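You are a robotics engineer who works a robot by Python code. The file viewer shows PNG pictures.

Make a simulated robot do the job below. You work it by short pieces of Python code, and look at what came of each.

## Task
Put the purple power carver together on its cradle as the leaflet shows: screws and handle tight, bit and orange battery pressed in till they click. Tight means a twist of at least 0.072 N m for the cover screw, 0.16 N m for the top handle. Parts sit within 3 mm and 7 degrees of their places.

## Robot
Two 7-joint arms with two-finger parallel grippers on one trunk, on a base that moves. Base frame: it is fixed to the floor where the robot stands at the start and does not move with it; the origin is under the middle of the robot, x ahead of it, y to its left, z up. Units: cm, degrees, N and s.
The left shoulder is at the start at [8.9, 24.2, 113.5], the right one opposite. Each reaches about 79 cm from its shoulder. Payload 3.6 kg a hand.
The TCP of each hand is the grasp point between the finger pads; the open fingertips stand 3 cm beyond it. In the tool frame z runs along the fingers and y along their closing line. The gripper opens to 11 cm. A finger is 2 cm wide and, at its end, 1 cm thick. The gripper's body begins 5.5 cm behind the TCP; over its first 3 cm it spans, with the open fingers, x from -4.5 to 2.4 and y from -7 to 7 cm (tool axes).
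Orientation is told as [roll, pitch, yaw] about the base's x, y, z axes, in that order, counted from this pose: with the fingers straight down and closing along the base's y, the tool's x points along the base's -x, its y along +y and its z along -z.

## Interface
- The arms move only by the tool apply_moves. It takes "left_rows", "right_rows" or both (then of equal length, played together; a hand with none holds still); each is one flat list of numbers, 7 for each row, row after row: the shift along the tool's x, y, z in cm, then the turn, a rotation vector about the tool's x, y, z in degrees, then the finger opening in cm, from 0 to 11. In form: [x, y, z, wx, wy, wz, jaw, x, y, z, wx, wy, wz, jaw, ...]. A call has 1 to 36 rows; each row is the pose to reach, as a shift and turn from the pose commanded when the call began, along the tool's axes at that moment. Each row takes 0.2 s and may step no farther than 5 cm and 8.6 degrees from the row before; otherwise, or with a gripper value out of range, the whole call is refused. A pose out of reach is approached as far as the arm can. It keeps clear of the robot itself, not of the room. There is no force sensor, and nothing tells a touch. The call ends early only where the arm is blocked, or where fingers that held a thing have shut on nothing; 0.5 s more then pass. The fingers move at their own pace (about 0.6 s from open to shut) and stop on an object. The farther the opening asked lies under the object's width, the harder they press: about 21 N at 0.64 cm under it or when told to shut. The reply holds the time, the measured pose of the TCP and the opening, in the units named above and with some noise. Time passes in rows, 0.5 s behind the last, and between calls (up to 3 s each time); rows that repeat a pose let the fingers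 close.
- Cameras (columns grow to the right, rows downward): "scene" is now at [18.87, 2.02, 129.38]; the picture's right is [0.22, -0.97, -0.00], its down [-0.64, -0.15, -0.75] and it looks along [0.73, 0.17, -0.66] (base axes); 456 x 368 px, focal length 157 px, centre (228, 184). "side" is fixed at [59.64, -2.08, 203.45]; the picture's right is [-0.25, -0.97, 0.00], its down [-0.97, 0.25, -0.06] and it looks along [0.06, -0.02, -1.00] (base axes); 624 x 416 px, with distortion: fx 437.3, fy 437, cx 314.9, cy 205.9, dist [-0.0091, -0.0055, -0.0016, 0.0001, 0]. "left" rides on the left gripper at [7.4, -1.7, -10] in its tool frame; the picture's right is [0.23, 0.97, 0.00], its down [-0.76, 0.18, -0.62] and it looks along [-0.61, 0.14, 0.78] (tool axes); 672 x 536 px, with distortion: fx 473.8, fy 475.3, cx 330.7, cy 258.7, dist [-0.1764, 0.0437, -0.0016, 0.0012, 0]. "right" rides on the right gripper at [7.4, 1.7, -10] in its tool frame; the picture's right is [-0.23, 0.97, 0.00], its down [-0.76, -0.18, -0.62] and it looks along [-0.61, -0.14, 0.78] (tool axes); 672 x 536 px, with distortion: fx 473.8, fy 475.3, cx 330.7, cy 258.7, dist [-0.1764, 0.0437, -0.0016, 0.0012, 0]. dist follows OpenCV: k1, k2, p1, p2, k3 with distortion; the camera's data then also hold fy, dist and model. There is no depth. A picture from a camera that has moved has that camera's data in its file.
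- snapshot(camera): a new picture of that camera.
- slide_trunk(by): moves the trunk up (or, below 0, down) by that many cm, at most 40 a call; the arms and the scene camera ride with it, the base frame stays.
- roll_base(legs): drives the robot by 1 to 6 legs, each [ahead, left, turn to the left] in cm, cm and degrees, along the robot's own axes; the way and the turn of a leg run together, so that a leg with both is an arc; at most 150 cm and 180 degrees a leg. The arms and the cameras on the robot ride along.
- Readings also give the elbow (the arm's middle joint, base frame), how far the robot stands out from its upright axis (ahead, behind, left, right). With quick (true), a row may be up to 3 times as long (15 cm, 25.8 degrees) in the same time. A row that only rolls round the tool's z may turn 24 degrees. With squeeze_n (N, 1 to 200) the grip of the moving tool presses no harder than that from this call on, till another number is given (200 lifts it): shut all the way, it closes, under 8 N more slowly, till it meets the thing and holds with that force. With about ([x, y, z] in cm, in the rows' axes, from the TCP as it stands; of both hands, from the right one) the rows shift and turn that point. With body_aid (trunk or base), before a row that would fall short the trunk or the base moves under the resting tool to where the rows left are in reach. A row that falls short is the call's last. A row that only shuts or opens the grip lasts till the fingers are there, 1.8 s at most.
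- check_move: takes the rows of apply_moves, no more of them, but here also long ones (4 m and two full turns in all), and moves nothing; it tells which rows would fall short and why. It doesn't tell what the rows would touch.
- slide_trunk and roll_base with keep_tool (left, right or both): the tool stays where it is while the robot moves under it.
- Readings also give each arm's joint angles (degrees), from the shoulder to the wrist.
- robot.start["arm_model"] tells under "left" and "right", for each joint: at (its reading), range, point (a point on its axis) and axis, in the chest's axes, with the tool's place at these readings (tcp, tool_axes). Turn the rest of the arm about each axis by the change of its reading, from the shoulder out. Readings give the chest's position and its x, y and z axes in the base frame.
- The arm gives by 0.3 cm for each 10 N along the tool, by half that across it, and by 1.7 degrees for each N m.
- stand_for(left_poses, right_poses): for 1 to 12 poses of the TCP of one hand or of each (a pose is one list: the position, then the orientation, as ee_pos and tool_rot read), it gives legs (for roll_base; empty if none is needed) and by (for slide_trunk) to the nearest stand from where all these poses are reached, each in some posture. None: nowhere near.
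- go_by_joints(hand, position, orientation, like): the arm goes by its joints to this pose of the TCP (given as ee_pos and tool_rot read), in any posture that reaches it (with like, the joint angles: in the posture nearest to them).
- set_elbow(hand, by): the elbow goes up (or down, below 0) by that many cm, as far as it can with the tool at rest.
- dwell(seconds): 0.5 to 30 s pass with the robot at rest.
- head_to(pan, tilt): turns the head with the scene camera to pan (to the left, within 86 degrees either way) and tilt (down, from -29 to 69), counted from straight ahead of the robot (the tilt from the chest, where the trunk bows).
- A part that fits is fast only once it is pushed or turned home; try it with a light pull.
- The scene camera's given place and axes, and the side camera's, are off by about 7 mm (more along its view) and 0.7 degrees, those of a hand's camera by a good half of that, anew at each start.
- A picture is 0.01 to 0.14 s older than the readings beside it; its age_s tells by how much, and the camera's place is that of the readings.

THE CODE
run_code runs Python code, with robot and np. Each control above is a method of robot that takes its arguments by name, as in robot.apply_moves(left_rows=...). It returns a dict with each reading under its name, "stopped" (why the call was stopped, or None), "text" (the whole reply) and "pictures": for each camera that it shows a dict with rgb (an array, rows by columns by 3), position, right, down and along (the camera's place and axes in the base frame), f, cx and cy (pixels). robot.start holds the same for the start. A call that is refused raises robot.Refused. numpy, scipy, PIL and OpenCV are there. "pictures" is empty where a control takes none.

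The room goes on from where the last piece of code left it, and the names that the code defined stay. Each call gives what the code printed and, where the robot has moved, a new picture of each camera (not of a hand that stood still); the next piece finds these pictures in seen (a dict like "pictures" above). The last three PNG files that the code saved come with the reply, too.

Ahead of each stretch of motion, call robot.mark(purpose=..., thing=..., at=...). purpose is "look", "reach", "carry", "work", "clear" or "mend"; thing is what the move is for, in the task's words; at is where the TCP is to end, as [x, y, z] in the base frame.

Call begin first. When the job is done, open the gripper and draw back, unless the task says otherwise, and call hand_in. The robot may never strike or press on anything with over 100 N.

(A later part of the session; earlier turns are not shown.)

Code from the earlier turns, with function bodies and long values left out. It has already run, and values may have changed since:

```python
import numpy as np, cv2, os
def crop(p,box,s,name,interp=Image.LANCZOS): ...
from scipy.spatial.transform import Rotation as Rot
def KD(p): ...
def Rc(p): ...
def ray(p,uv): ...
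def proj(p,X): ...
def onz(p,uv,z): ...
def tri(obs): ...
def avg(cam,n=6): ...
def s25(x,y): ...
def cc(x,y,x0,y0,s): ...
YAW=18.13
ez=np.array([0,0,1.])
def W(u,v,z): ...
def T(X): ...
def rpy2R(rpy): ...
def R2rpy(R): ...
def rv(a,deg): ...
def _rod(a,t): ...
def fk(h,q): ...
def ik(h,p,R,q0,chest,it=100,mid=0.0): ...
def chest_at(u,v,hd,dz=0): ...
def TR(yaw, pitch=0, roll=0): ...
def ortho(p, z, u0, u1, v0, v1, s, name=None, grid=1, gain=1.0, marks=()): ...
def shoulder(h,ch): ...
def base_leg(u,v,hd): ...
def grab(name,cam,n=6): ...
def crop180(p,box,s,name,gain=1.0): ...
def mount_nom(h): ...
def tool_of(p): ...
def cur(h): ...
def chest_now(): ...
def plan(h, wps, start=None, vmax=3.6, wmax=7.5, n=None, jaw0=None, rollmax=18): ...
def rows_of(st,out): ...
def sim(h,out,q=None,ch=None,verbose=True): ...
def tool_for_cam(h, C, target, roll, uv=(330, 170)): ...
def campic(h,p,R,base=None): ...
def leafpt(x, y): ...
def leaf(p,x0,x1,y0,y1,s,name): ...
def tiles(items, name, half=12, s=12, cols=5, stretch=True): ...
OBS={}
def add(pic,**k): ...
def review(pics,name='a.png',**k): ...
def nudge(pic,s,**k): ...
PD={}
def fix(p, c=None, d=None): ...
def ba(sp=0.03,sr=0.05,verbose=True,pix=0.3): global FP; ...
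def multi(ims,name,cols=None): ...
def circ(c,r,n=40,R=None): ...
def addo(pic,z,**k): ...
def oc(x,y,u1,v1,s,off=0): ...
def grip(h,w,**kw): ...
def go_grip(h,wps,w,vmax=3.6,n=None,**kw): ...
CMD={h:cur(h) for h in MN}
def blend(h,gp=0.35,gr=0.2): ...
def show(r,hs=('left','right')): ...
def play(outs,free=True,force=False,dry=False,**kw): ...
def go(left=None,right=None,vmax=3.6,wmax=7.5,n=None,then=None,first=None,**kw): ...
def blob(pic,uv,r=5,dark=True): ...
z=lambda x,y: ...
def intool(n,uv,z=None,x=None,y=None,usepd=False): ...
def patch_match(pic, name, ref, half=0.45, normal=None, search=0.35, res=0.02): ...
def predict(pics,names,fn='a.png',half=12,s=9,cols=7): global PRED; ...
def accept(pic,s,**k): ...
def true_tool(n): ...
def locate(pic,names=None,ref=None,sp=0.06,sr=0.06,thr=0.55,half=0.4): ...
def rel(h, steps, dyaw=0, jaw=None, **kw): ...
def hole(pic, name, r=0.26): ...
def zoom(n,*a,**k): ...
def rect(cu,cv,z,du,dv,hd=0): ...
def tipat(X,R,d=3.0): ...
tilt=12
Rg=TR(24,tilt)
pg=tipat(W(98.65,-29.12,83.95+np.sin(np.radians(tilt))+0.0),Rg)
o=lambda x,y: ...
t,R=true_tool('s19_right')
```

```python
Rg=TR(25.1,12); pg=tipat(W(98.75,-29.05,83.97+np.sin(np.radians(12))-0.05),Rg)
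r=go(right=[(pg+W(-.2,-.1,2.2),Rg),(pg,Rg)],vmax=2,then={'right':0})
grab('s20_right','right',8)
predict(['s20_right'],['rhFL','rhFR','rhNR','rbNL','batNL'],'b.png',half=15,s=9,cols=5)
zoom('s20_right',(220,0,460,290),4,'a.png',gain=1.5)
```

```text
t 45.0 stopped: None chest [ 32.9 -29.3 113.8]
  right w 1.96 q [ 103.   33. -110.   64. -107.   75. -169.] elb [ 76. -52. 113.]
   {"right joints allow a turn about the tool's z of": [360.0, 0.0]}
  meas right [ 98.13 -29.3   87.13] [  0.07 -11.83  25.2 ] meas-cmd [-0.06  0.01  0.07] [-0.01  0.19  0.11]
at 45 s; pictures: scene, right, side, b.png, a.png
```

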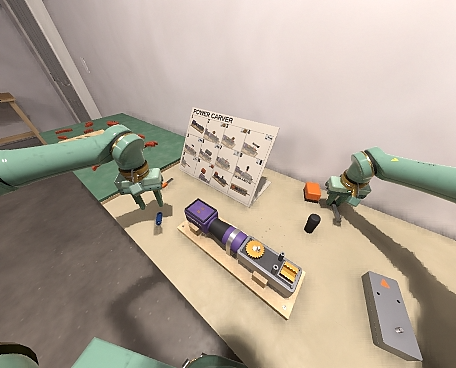

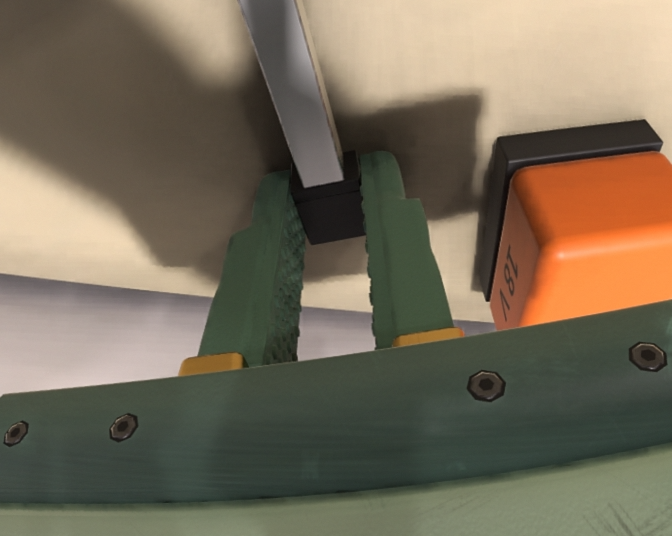

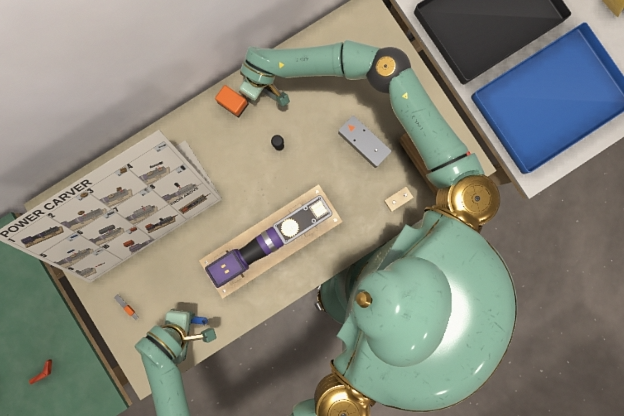

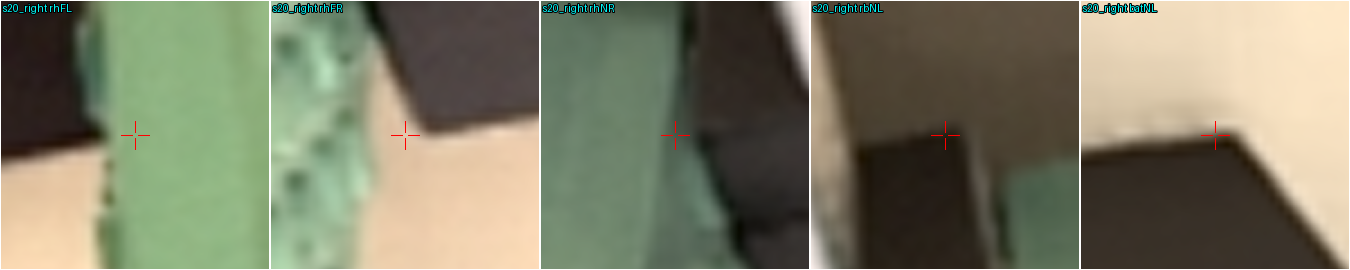

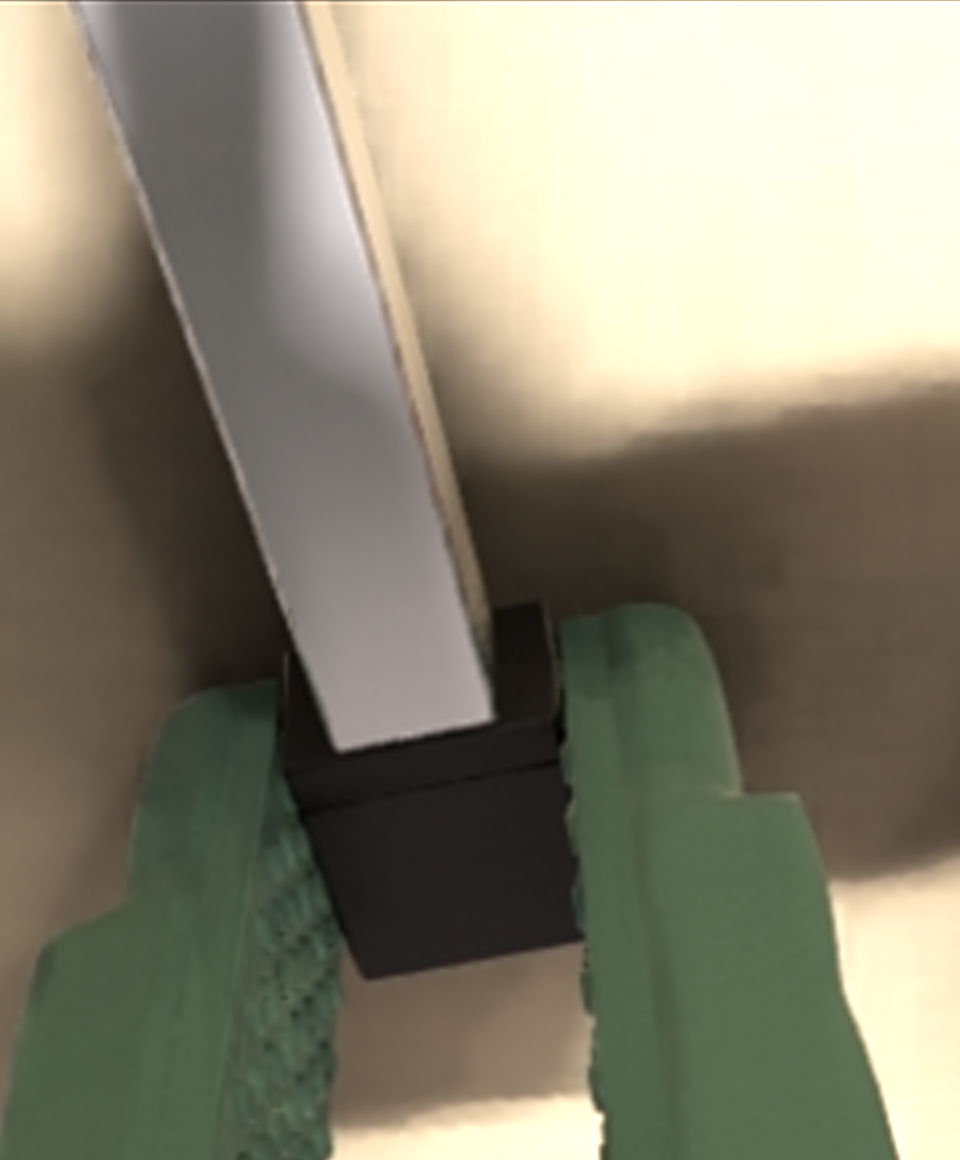

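```python
accept('s20_right',9,batNL=(20,-7))
locate('s20_right'); q=fix('s20_right')
z=lambda x,y:cc(x,y,220,0,4)
for nm,uv,zz in [('FR',z(367,981),85.32),('sR',z(337,753),85.2),('sL',z(495,719),85.2),('bNL',z(541,601),83.98),('eR',z(72,0),85.2),('eL',z(298,0),85.2),('NR',z(287,772),85.32)]: print(nm,T(onz(q,uv,zz)))
robot.mark(purpose='carry',thing='ram',at=list(W(60.65,-28.1,94.9)))
r=go(right=[(pg+W(-.6,-.6,2.8),TR(23,12))],vmax=1.6)
grab('s21_right','right',6)
multi([zoom(n,(220,0,460,290),3,None,gain=1.4) for n in ['s20_right','s21_right']],'a.png')
```

```text
located s20_right [ 98.176 -29.343  87.115] [  0.06 -11.83  25.19] res {'batNL': 0.0}
FR [100.162 -29.462  85.32 ]
sR [ 97.928 -30.106  85.2  ]
sL [ 97.417 -29.076  85.2  ]
bNL [ 97.251 -28.689  83.98 ]
eR [ 92.988 -32.415  85.2  ]
eL [ 92.782 -31.26   85.2  ]
NR [ 98.061 -30.441  85.32 ]
t 46.1 stopped: None chest [ 32.9 -29.3 113.8]
  right w 1.96 q [ 107.   35. -111.   70. -108.   77. -165.] elb [ 76. -54. 115.]
   {"right joints allow a turn about the tool's z of": [360.0, 0.0]}
  meas right [ 97.49 -29.96  89.78] [  0.01 -12.28  22.95] meas-cmd [-0.09 -0.04 -0.08] [ 0.12 -0.25 -0.05]
at 46 s; pictures: scene, right, side, a.png
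```

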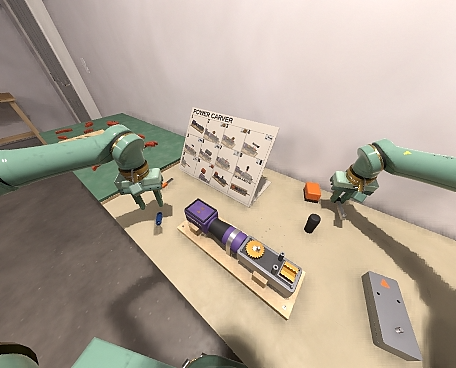

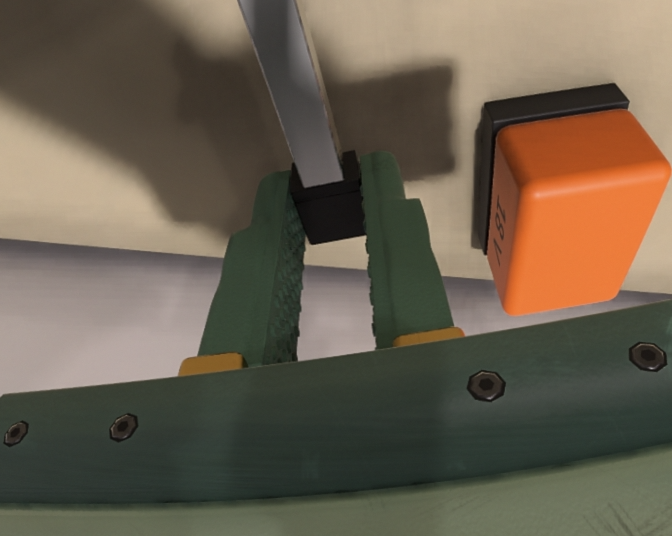

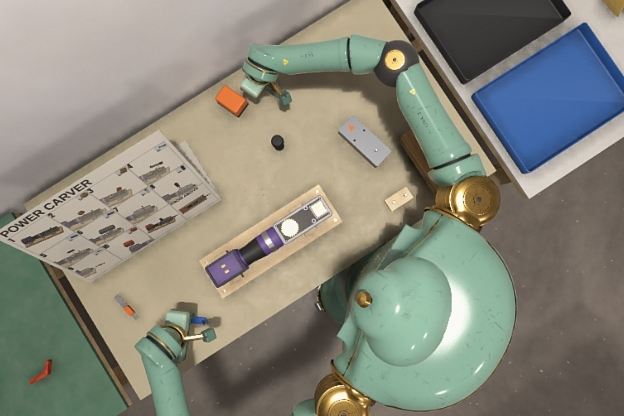

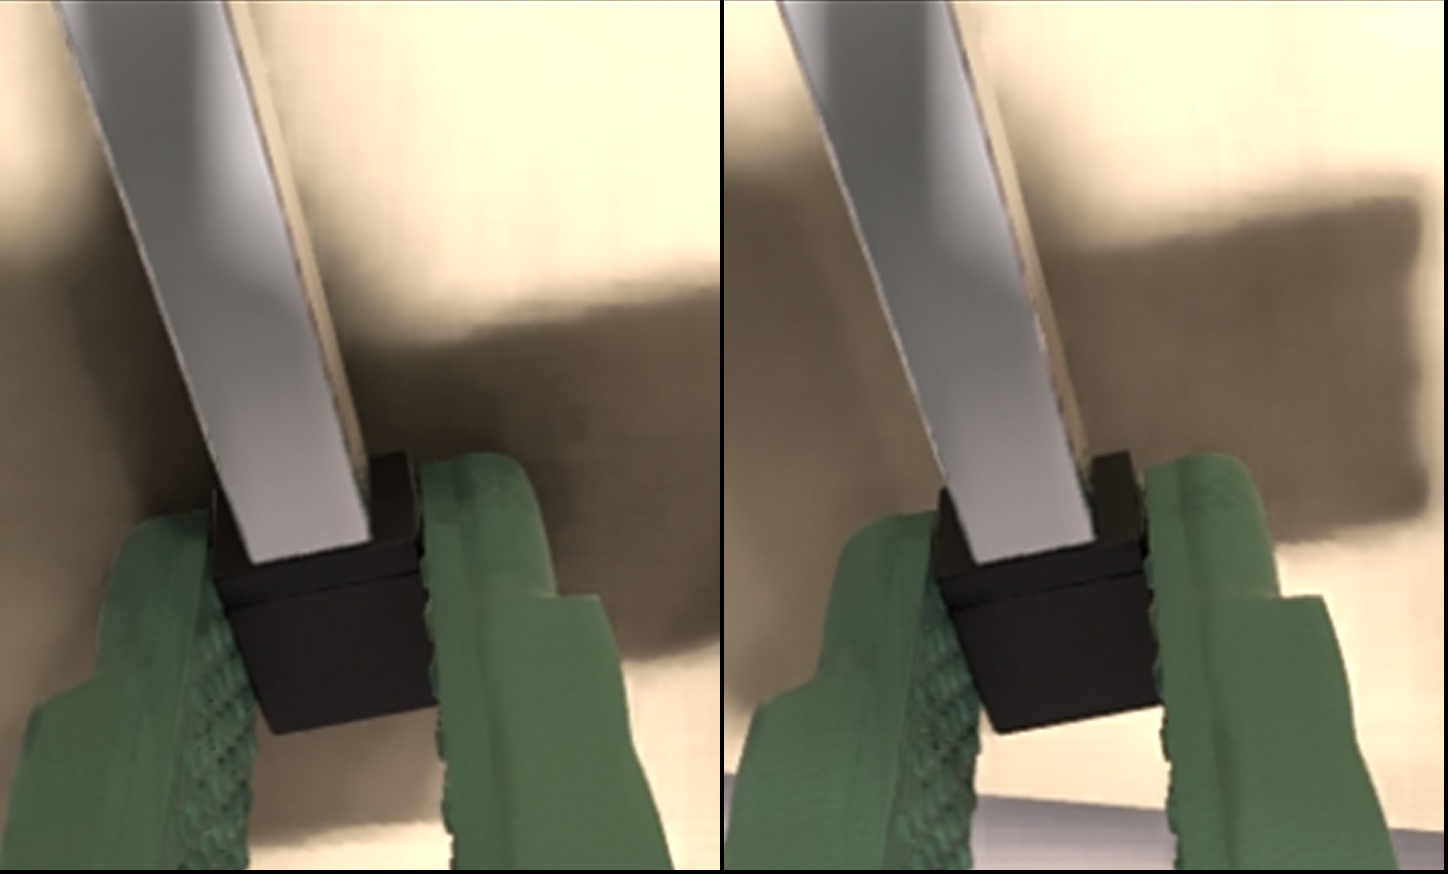

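```python
def frame(u,v,z,hd): return W(u,v,z),rv(ez,YAW+hd)
def inhand(pic,F): t,R=true_tool(pic); return R.T@(F[0]-t),R.T@F[1]
def tool_for(F,G): R=F[1]@G[1].T; return F[0]-R@G[0],R
def obj_of(tR,G): return tR[0]+tR[1]@G[0],tR[1]@G[1]
def fdesc(F): return T(F[0]).round(3),Rot.from_matrix(rv(ez,-YAW)@F[1]).as_euler('xyz',degrees=True).round(2)
G_ram=inhand('s20_right',frame(97.67,-29.59,83.98,25.15))
pt,Rt=tool_for(frame(60.63,-27.56,91.77,-90.35),G_ram); print(T(pt))
r=go(right=[(W(94,-33,96),TR(10,12)),(W(78,-35,99.2),TR(-45,12)),(pt+W(1,-1.5,4.2),TR(-88,12)),(pt+2.8*ez,Rt),(pt+1.6*ez,Rt)],vmax=2.4,wmax=6)
grab('s22_right','right',8)
predict(['s22_right'],['bossN','bossF','pinFR','pinNR','csFR','pkNL','pkFL'],'b.png',half=15,s=7,cols=7)
zoom('s22_right',(140,0,500,290),4,'a.png',gain=1.3)
```

```text
[ 60.635 -28.123  94.905]
t 51.1 stopped: None chest [ 32.9 -29.3 113.8]
  right w 1.96 q [ 108.   27.  -93.  130. -117.  117.   -1.] elb [ 76. -49. 117.]
   {"right joints allow a turn about the tool's z of": [200.0, -170.0]}
  meas right [ 60.72 -28.19  96.57] [  0.13 -11.89 -90.59] meas-cmd [ 0.08 -0.06  0.06] [-0.06 -0.07 -0.26]
at 51 s; pictures: scene, right, side, b.png, a.png
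```

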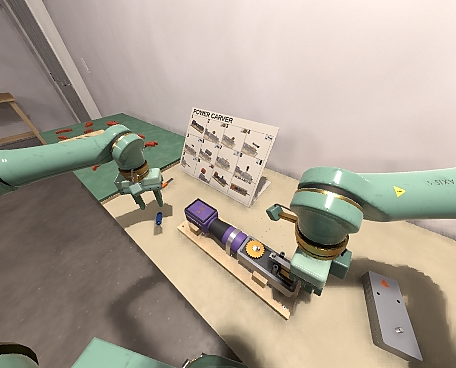

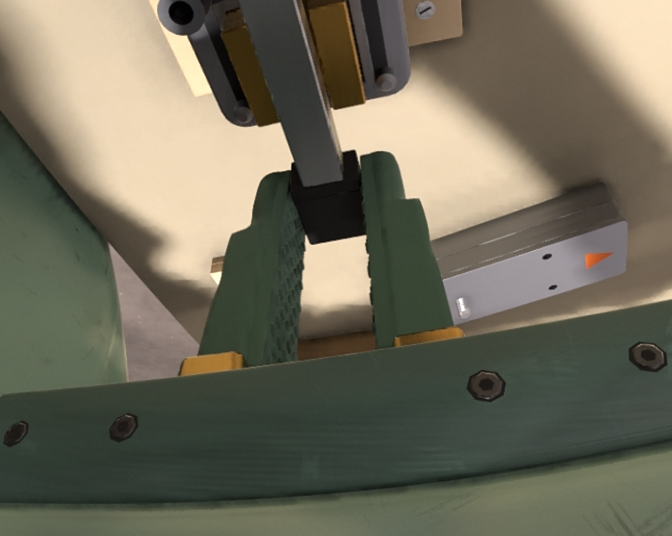

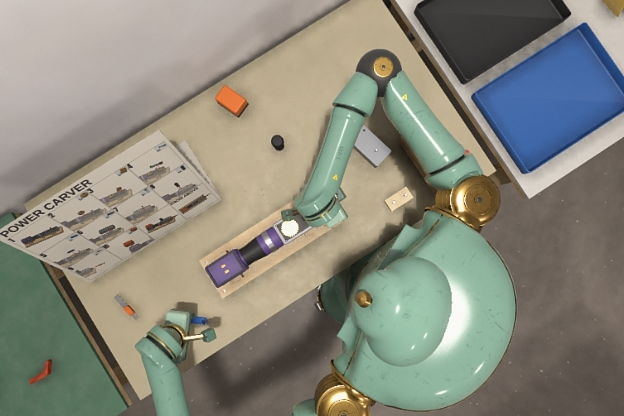

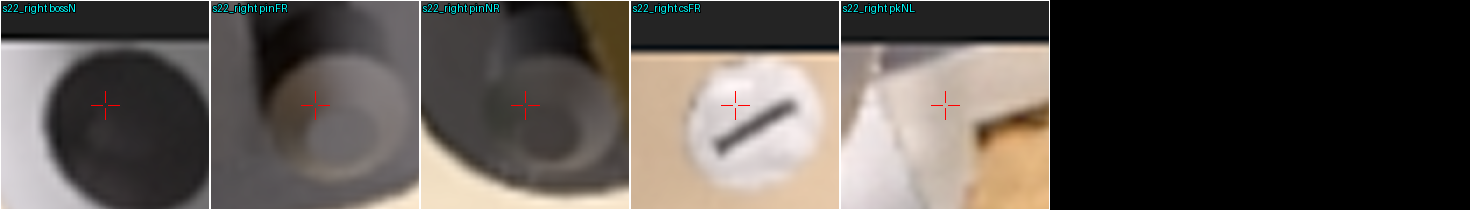

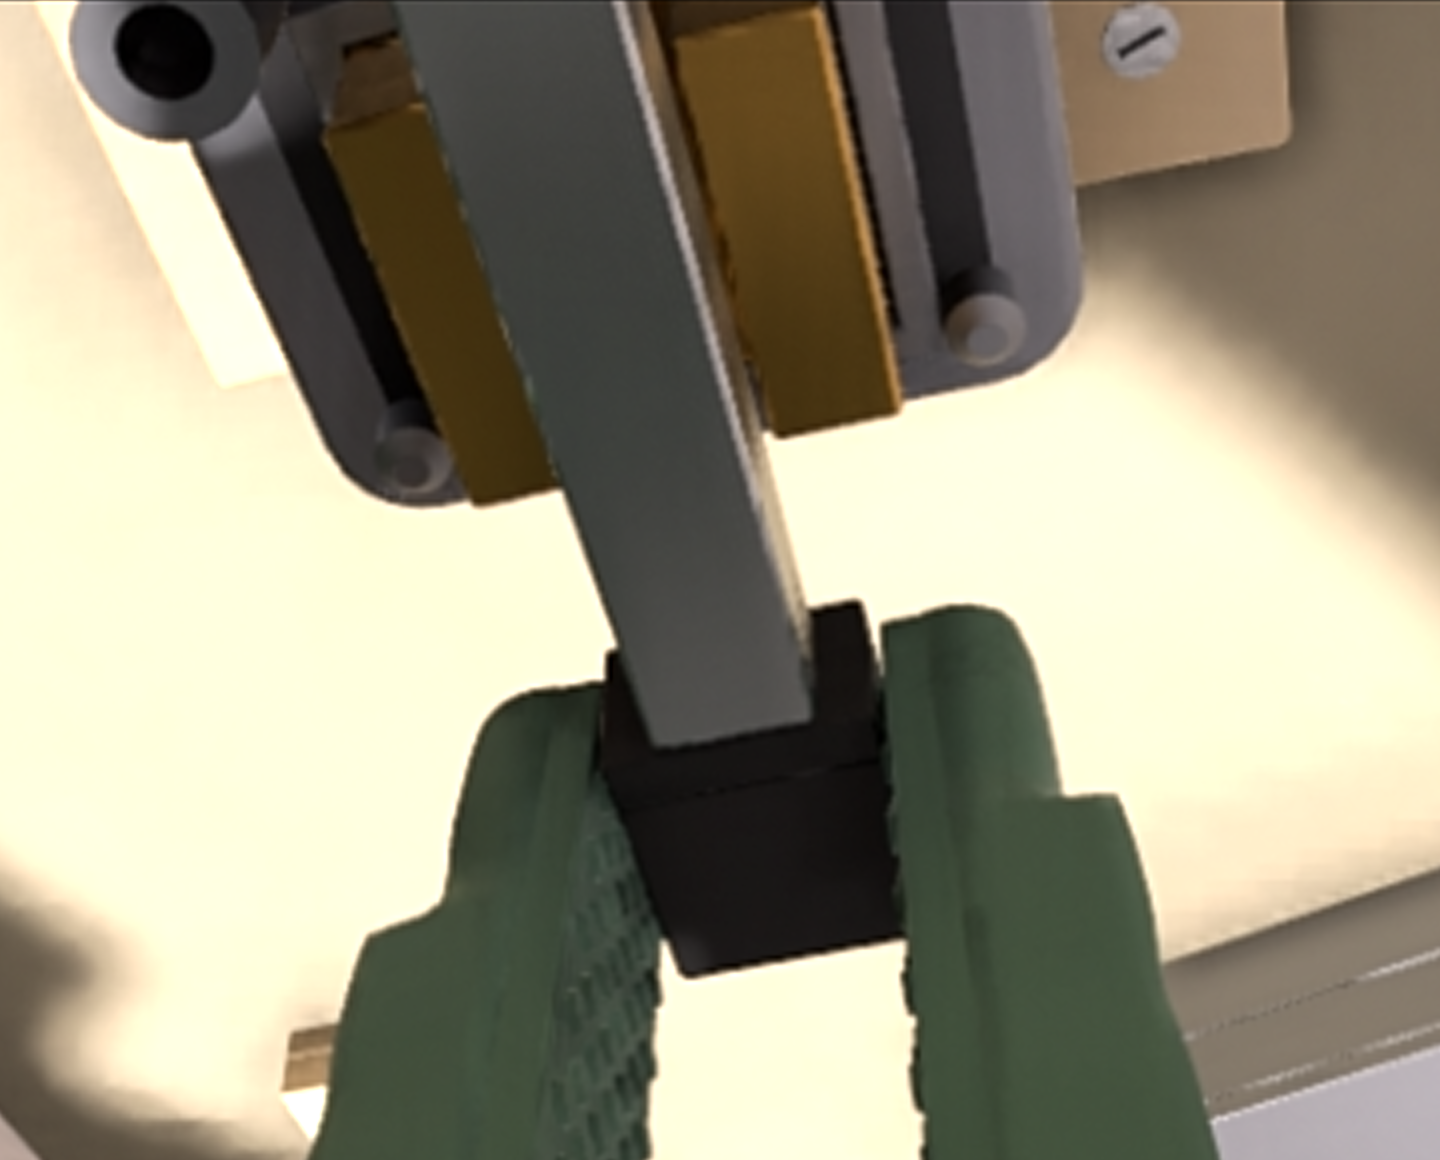

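```python
accept('s22_right',7,bossN=(24,27),pinFR=(26,33),pinNR=(24,27),csFR=(21,22),pkNL=(18,20))
tR=locate('s22_right'); F=obj_of(tR,G_ram); print(fdesc(F))
def box(F,x0,x1,y0,y1,z0,z1):
    c=lambda x,y,z:F[0]+F[1]@[x,y,z]
    L=[np.array([c(x0,y0,z),c(x1,y0,z),c(x1,y1,z),c(x0,y1,z),c(x0,y0,z)]) for z in (z0,z1)]
    return L+[np.array([c(x,y,z0),c(x,y,z1)]) for x in (x0,x1) for y in (y0,y1)]
def ramlines(F): return box(F,-7.55,0,-.6,.6,0,1.22)+box(F,0,2.3,-.98,.98,0,1.34)
multi([zoom(n,(215,0,395,260),4.4,None,gamma=.6,lines=ramlines(obj_of(true_tool(n),G_ram))) for n in ['s20_right','s22_right']],'a.png')
multi([ortho(fix(n),92.95,58.2,63.2,-27.3,-22.3,150,gain=1.8,grid=.5) for n in ['s18_right','s22_right']],'b.png')
grab('s22_scene','scene',8); zoom('s22_scene',(235,225,325,300),14,'c.png',gamma=.7)
```

```text
located s22_right [ 60.637 -28.131  96.41 ] [  0.1  -11.8  -90.54] res {'bossN': 0.2, 'pinFR': 0.7, 'pinNR': 0.7, 'csFR': 0.3, 'pkNL': 0.8}
(array([ 60.637, -27.566,  93.275]), array([  0.04,   0.02, -90.57]))
at 51 s; pictures: a.png, b.png, c.png
```

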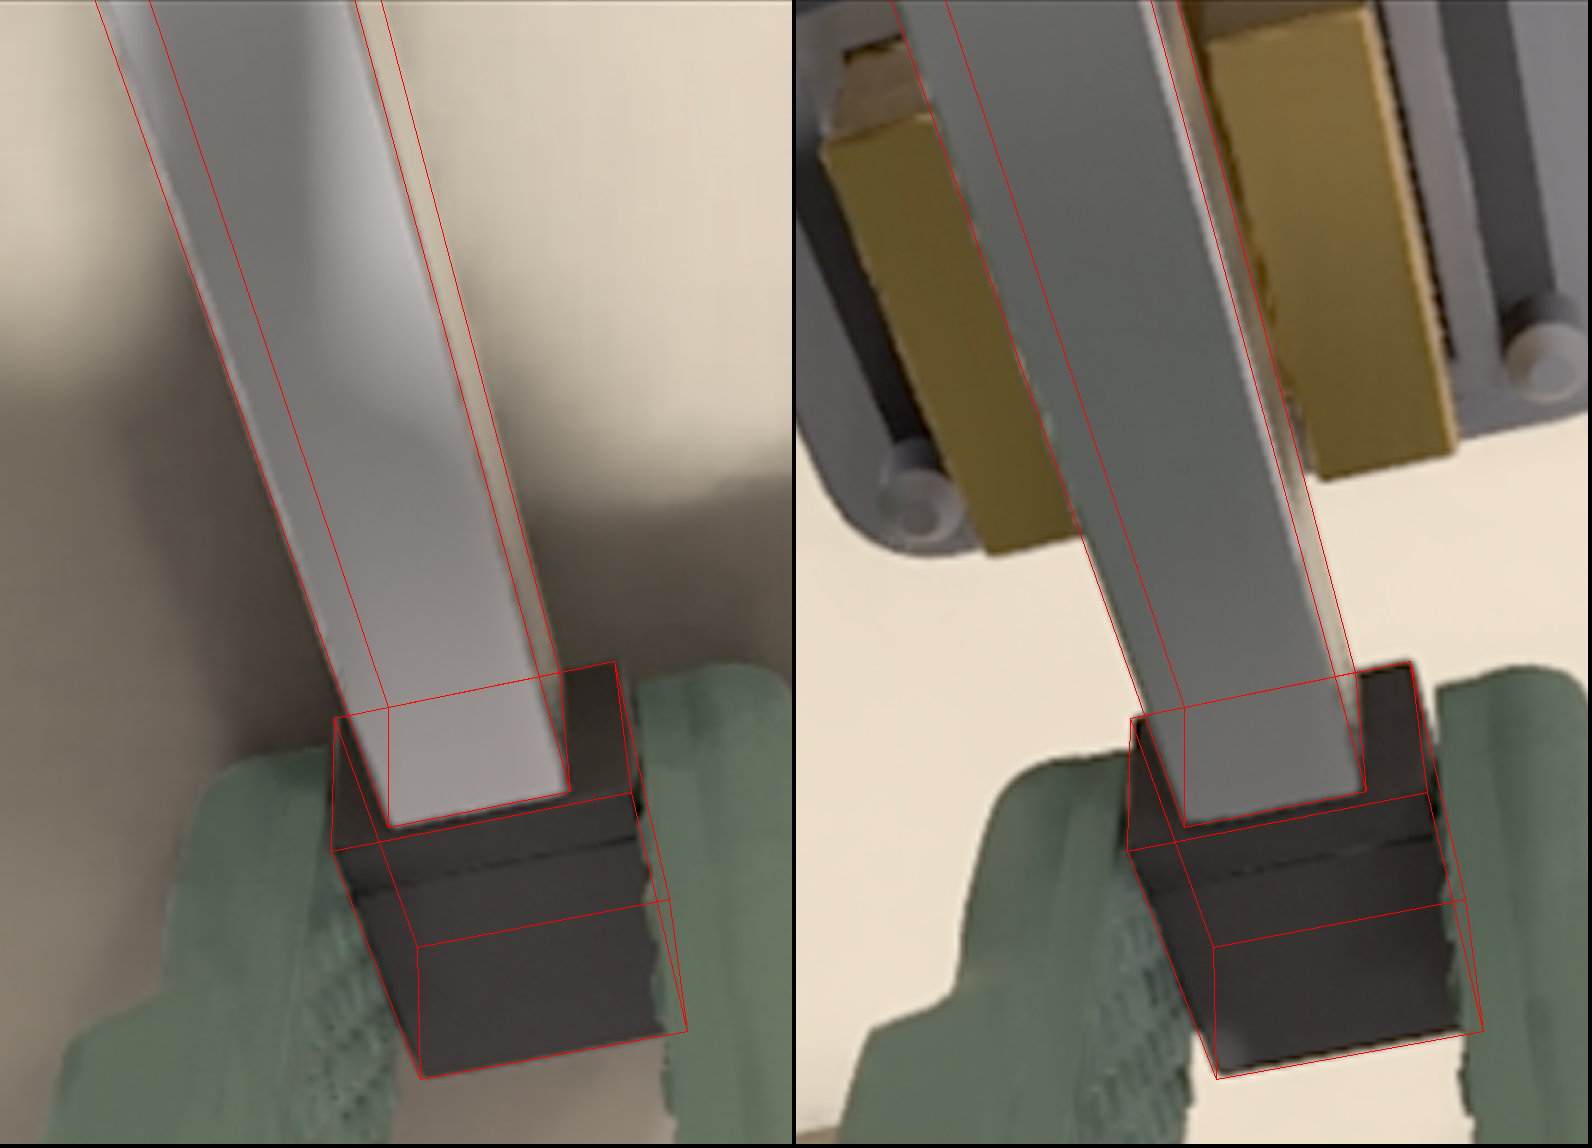

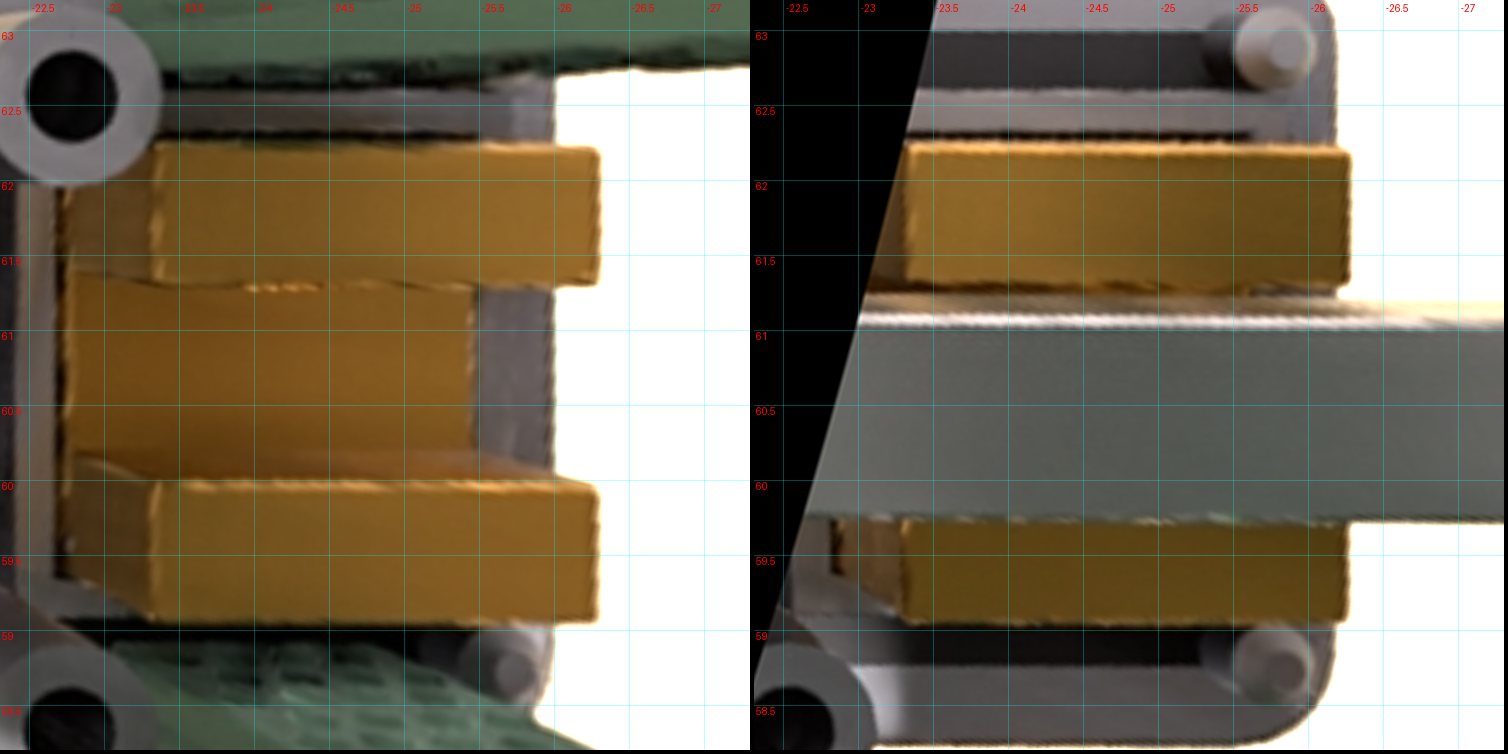

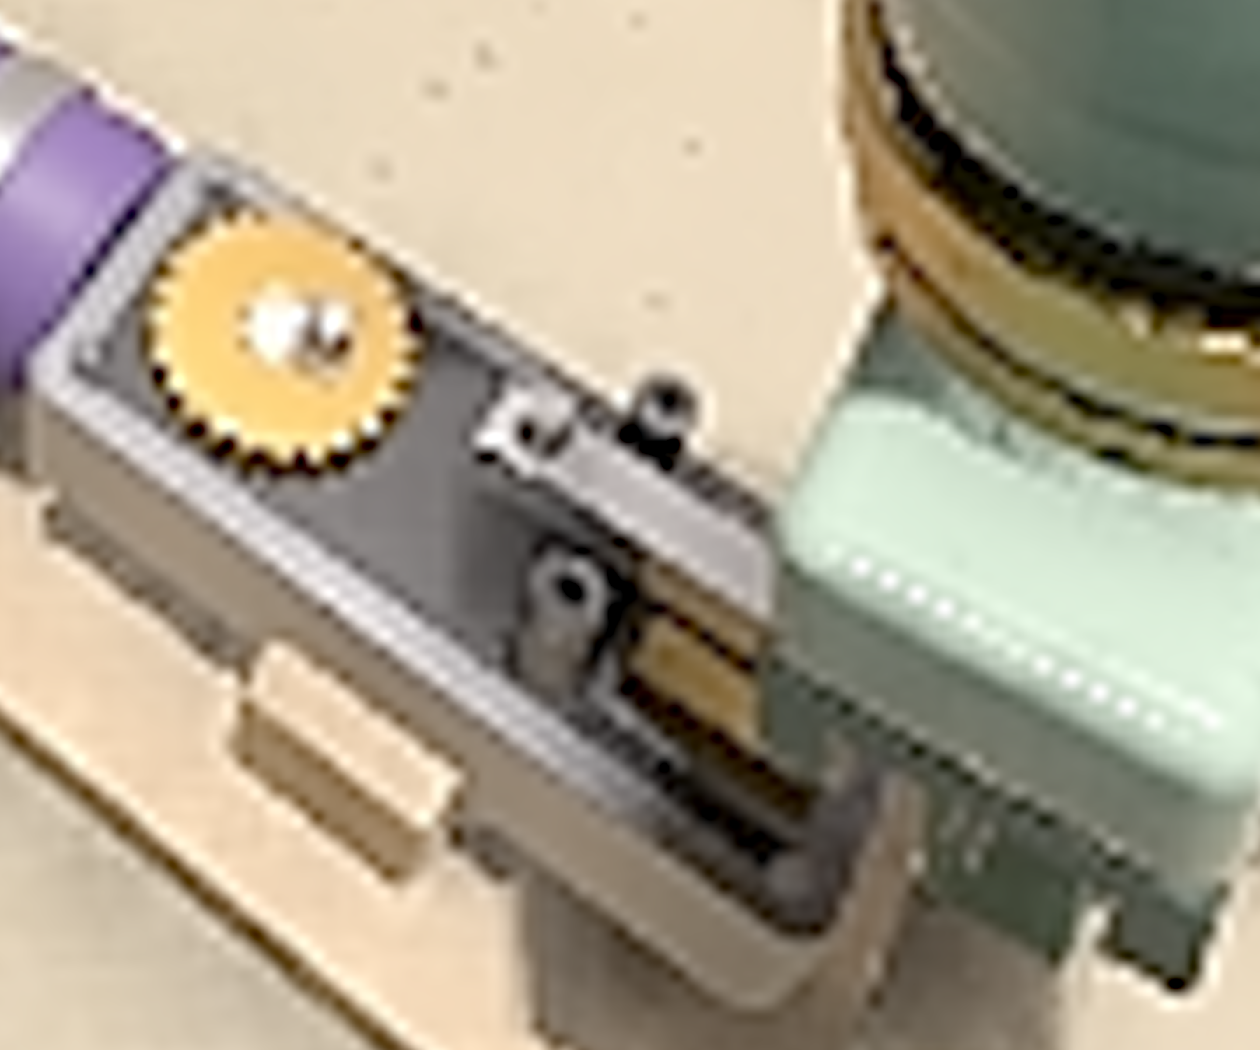

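```python
r=rel('right',[(-.01,0,-.2),(-.01,0,-.45),(-.01,0,-.7)],dyaw=0.3)
grab('s23_right','right',6); tR=locate('s23_right',['pinFR','pinNR','csFR'],'s22_right'); F=obj_of(tR,G_ram); print(fdesc(F))
multi([zoom(n,(175,0,415,260),4,None,gamma=.6,lines=ramlines(obj_of(true_tool(n),G_ram))) for n in ['s23_right']],'a.png')
```

```text
t 52.1 stopped: None chest [ 32.9 -29.3 113.8]
  right w 1.96 q [ 108.   27.  -94.  130. -118.  116.   -1.] elb [ 76. -49. 117.]
   {"right joints allow a turn about the tool's z of": [200.0, -170.0]}
  meas right [ 60.63 -28.11  95.85] [  0.09 -11.95 -90.05] meas-cmd [-0.02  0.03  0.02] [-0.11 -0.01  0.02]
  located s23_right [ 60.633 -28.022  95.887] [  0.16 -12.01 -90.1 ] res {'pinFR': 0.8, 'pinNR': 0.3, 'csFR': 12.0}
(array([ 60.631, -27.469,  92.75 ]), array([  0.1 ,  -0.18, -90.12]))
at 52 s; pictures: scene, right, side, a.png
```

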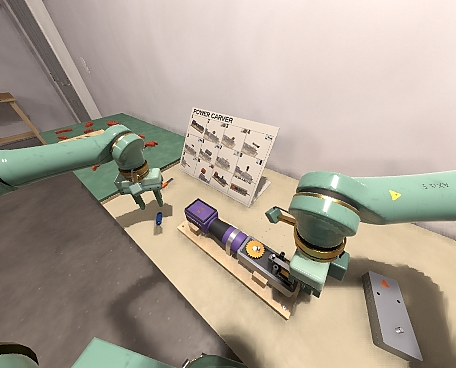

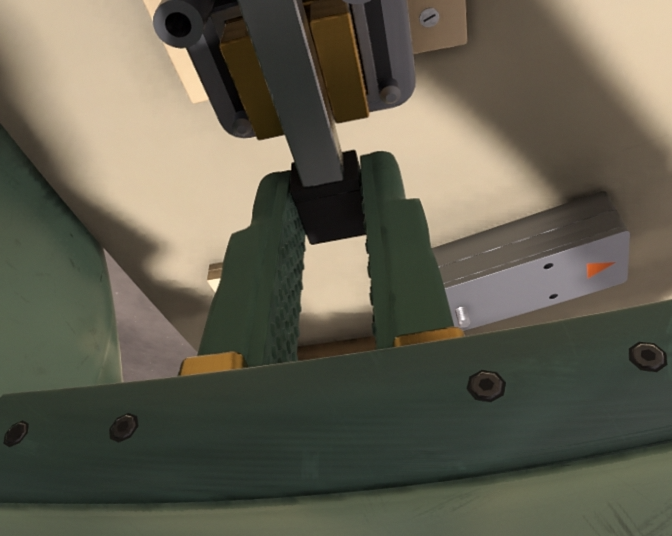

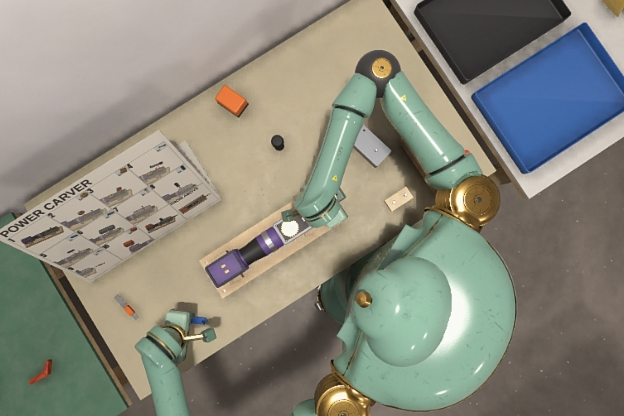

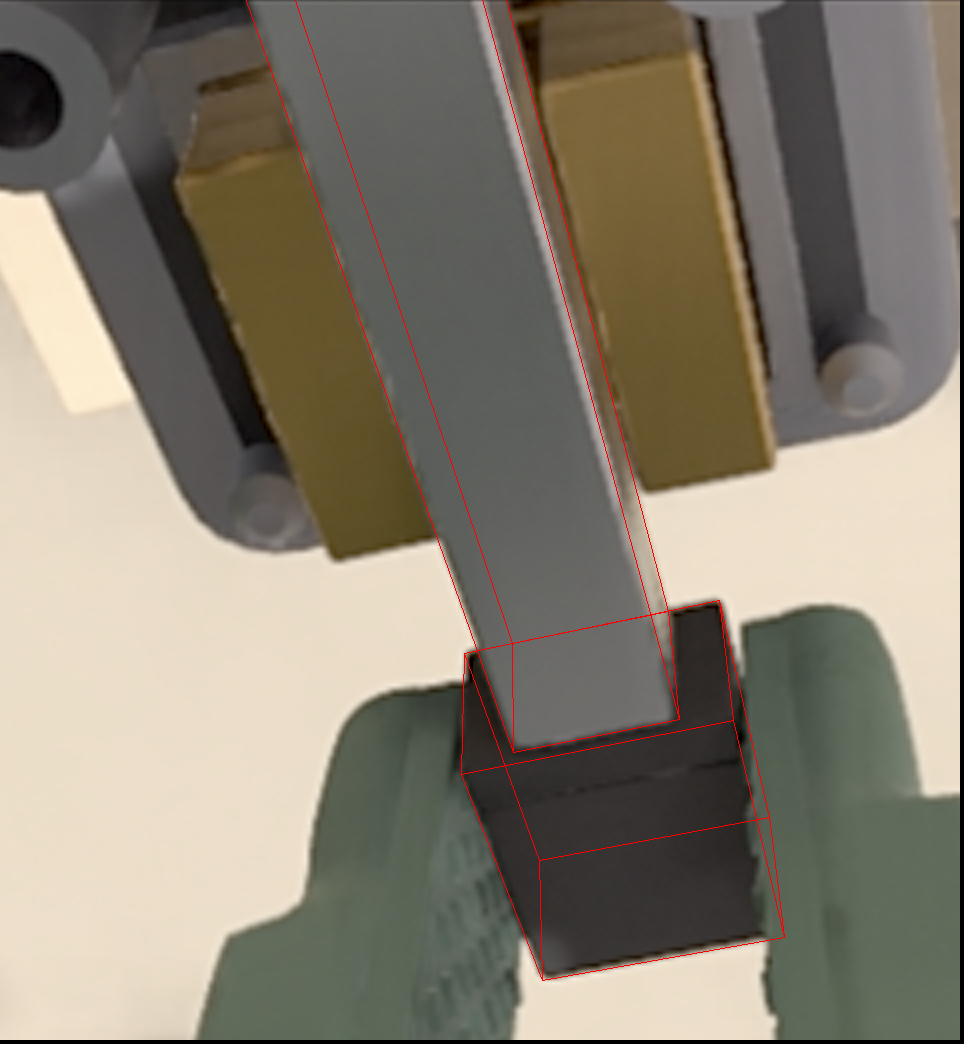

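```python
OBS.pop(('s23_right','csFR')); PD.pop('s23_right'); hole('s23_right','bossN')
tR=locate('s23_right',['csFR'],'s16_right'); F=obj_of(tR,G_ram); print(fdesc(F))
d=np.array([60.635,-27.56,91.80])-T(F[0]); print(d)
r=rel('right',[(0,d[1]*k,d[2]*k) for k in (.3,.6,.85,1)])
grab('s24_right','right',6); hole('s24_right','bossN'); tR=locate('s24_right',['pinFR','pinNR','csFR'],'s23_right'); F=obj_of(tR,G_ram); print(fdesc(F))
multi([zoom(n,(145,0,435,260),4,None,gamma=.6,lines=ramlines(obj_of(true_tool(n),G_ram))) for n in ['s24_right']],'a.png')
```

```text
located s23_right [ 60.626 -28.101  95.777] [  0.04 -11.91 -90.03] res {'pinFR': 1.1, 'pinNR': 0.9, 'bossN': 0.4, 'csFR': 0.2}
(array([ 60.617, -27.542,  92.641]), array([ -0.02,  -0.09, -90.07]))
[ 0.018 -0.018 -0.841]
t 53.8 stopped: None chest [ 32.9 -29.2 113.8]
  right w 1.96 q [ 107.   27.  -95.  130. -119.  116.   -0.] elb [ 76. -49. 116.]
   {"right joints allow a turn about the tool's z of": [200.0, -180.0]}
  meas right [ 60.59 -28.13  94.91] [  0.09 -11.67 -89.88] meas-cmd [-0.07  0.03 -0.07] [ 0.18 -0.01  0.19]
  located s24_right [ 60.614 -28.166  94.896] [  0.01 -11.71 -89.9 ] res {'bossN': 0.2, 'pinFR': 1.1, 'pinNR': 0.6, 'csFR': 0.7}
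(array([ 60.602, -27.596,  91.762]), array([ -0.05,   0.12, -89.95]))
at 54 s; pictures: scene, right, side, a.png
```

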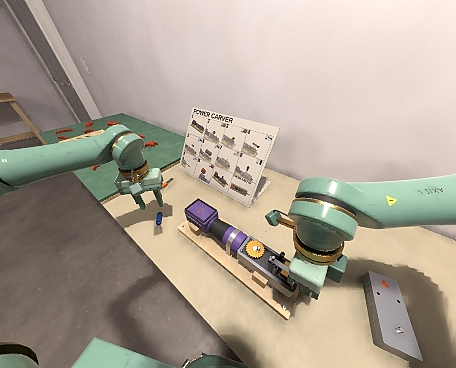

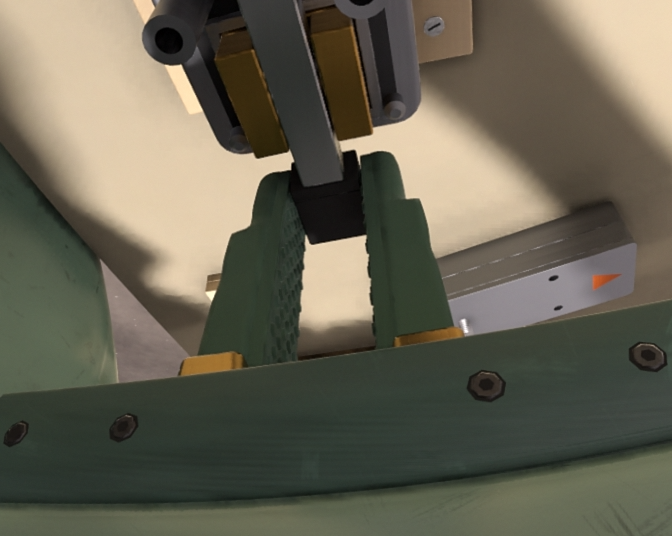

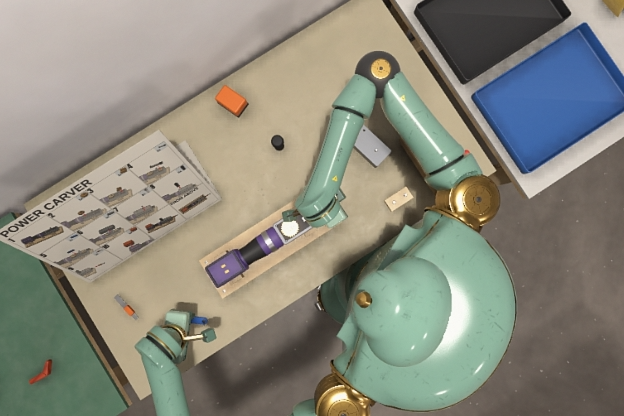

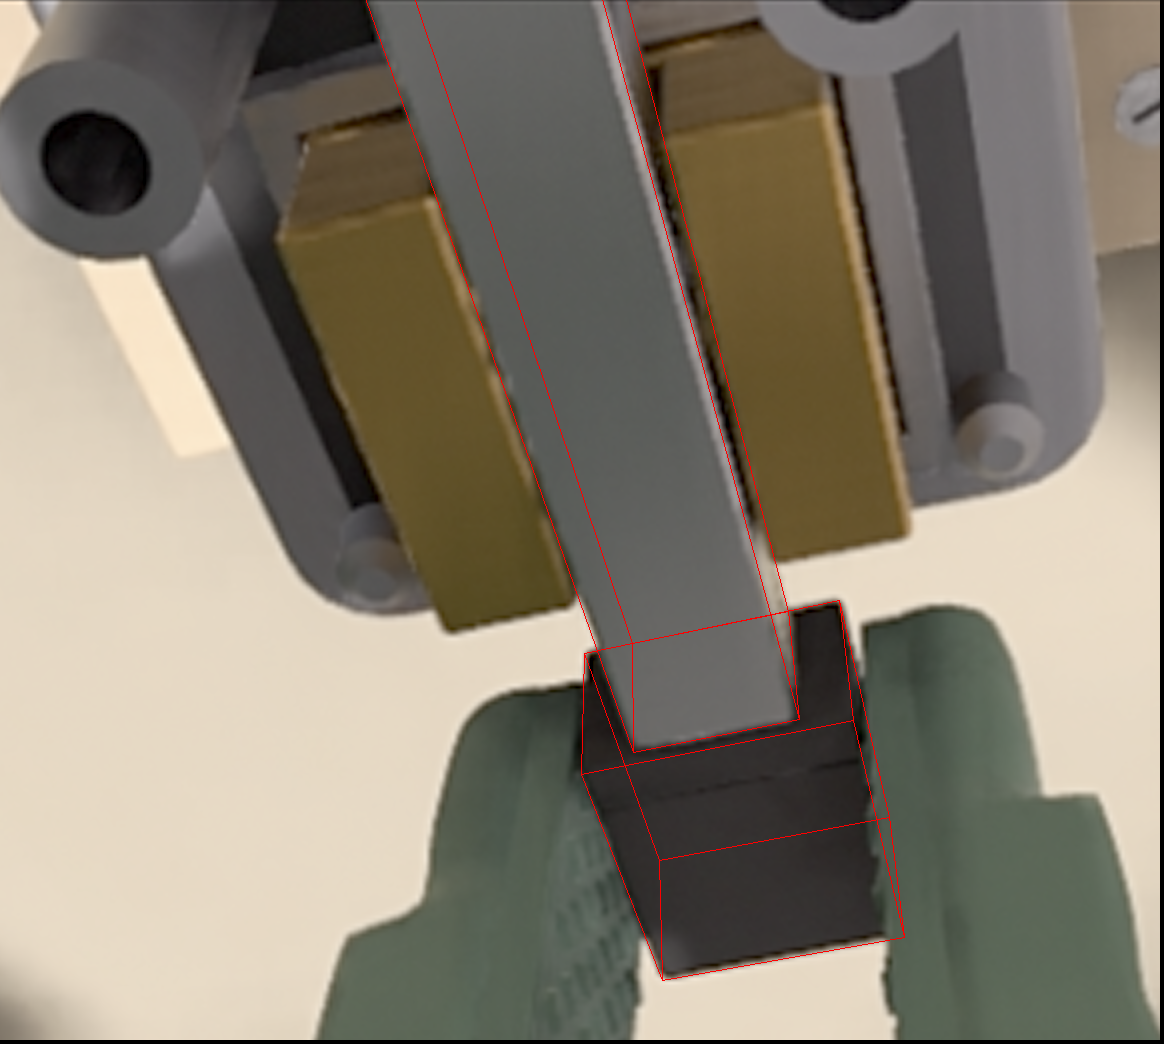

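```python
pc=W(68.5,-45.5,97)
robot.mark(purpose='reach',thing='link',at=list(W(53.67,18.3,87)))
p,R=CMD['right']
r=go(right=[(p+W(0,0,4),R,4),(W(64,-35,101),TR(-50,6),6),(pc,TR(14),8.2)],left=[(W(53.67,18.3,88.3),TR(51),3.6)],first={'right':3.6})
grab('s25_right','right',8);grab('s25_left','left',8);grab('s25_side','side',8)
multi([ortho(fix(n),z,50.5,57,15.2,21.7,110,gain=1.3) for n in ['s3_left','s25_left'] for z in [84.6,83.98]],'a.png',2)
ortho(fix('s25_side'),93,55,66,-32,-11,70,'b.png')
```

```text
Traceback (most recent call last):
  File "code58", line 5, in <module>
    r=go(right=[(p+W(0,0,4),R,4),(W(64,-35,101),TR(-50,6),6),(pc,TR(14),8.2)],left=[(W(53.67,18.3,88.3),TR(51),3.6)],first={'right':3.6})
  File "code26", line 38, in go
    return play(pl,**kw)
  File "code26", line 22, in play
    if 'would fall short' in c and not force: raise RuntimeError('not moved: '+c)
                                              ^^^^^^^^^^^^^^^^^^^^^^^^^^^^^^^^^^^
RuntimeError: not moved: right hand would fall short: row 13, 14, 15, 16 (row 13: joint 4 at its end (1 is at the shoulder); short by 1.4 cm and 7.0 degrees; another posture of the arm reaches the last pose; with body_aid the robot looks for a place from which the rows are in reach)
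at 54 s; pictures: scene, side
```

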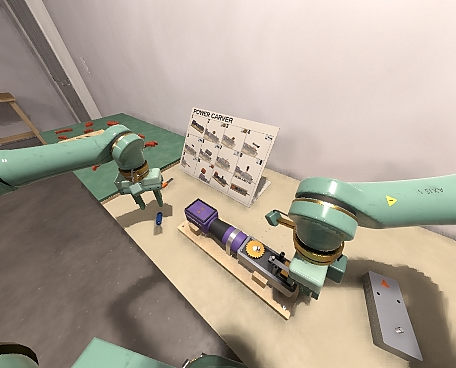

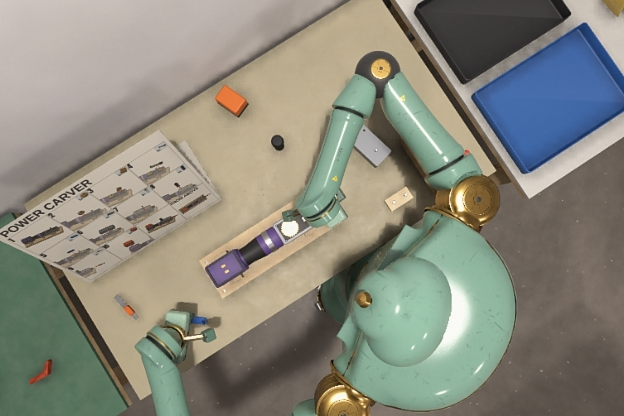

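```python
pc=W(74.5,-44.5,100)
p,R=CMD['right']
r=go(right=[(p+W(0,0,4),R,4),(W(66,-34,101),TR(-60,6),6),(pc,TR(-20),8.2)],left=[(W(53.67,18.3,88.3),TR(51),3.6)],first={'right':3.6})
grab('s25_right','right',8);grab('s25_left','left',8);grab('s25_side','side',8)
multi([ortho(fix(n),z,50.5,57,15.2,21.7,110,gain=1.3) for n in ['s3_left','s25_left'] for z in [84.6,83.98]],'a.png',2)
ortho(fix('s25_side'),93,55,66,-32,-11,70,'b.png')
```

```text
t 57.3 stopped: None chest [ 32.9 -29.3 113.8]
  left w 3.63 q [  96.   68.  -94.  111. -126.   98. -140.] elb [ 26.  25. 112.]
  right w 8.08 q [ 126.   74. -106.  130. -116.  112. -116.] elb [ 67. -73. 117.]
   {"left joints allow a turn about the tool's z of": [30.0, -340.0], "right joints allow a turn about the tool's z of": [290.0, -60.0]}
  meas left [53.6  18.38 88.24] [ 0.24  0.14 51.13] meas-cmd [-0.07  0.08 -0.06] [0.04 0.27 0.13]
  meas right [ 74.4  -44.52  99.91] [  0.1    0.   -19.99] meas-cmd [-0.1  -0.02 -0.09] [ 0.1  -0.03  0.01]
at 57 s; pictures: scene, right, left, side, a.png, b.png
```

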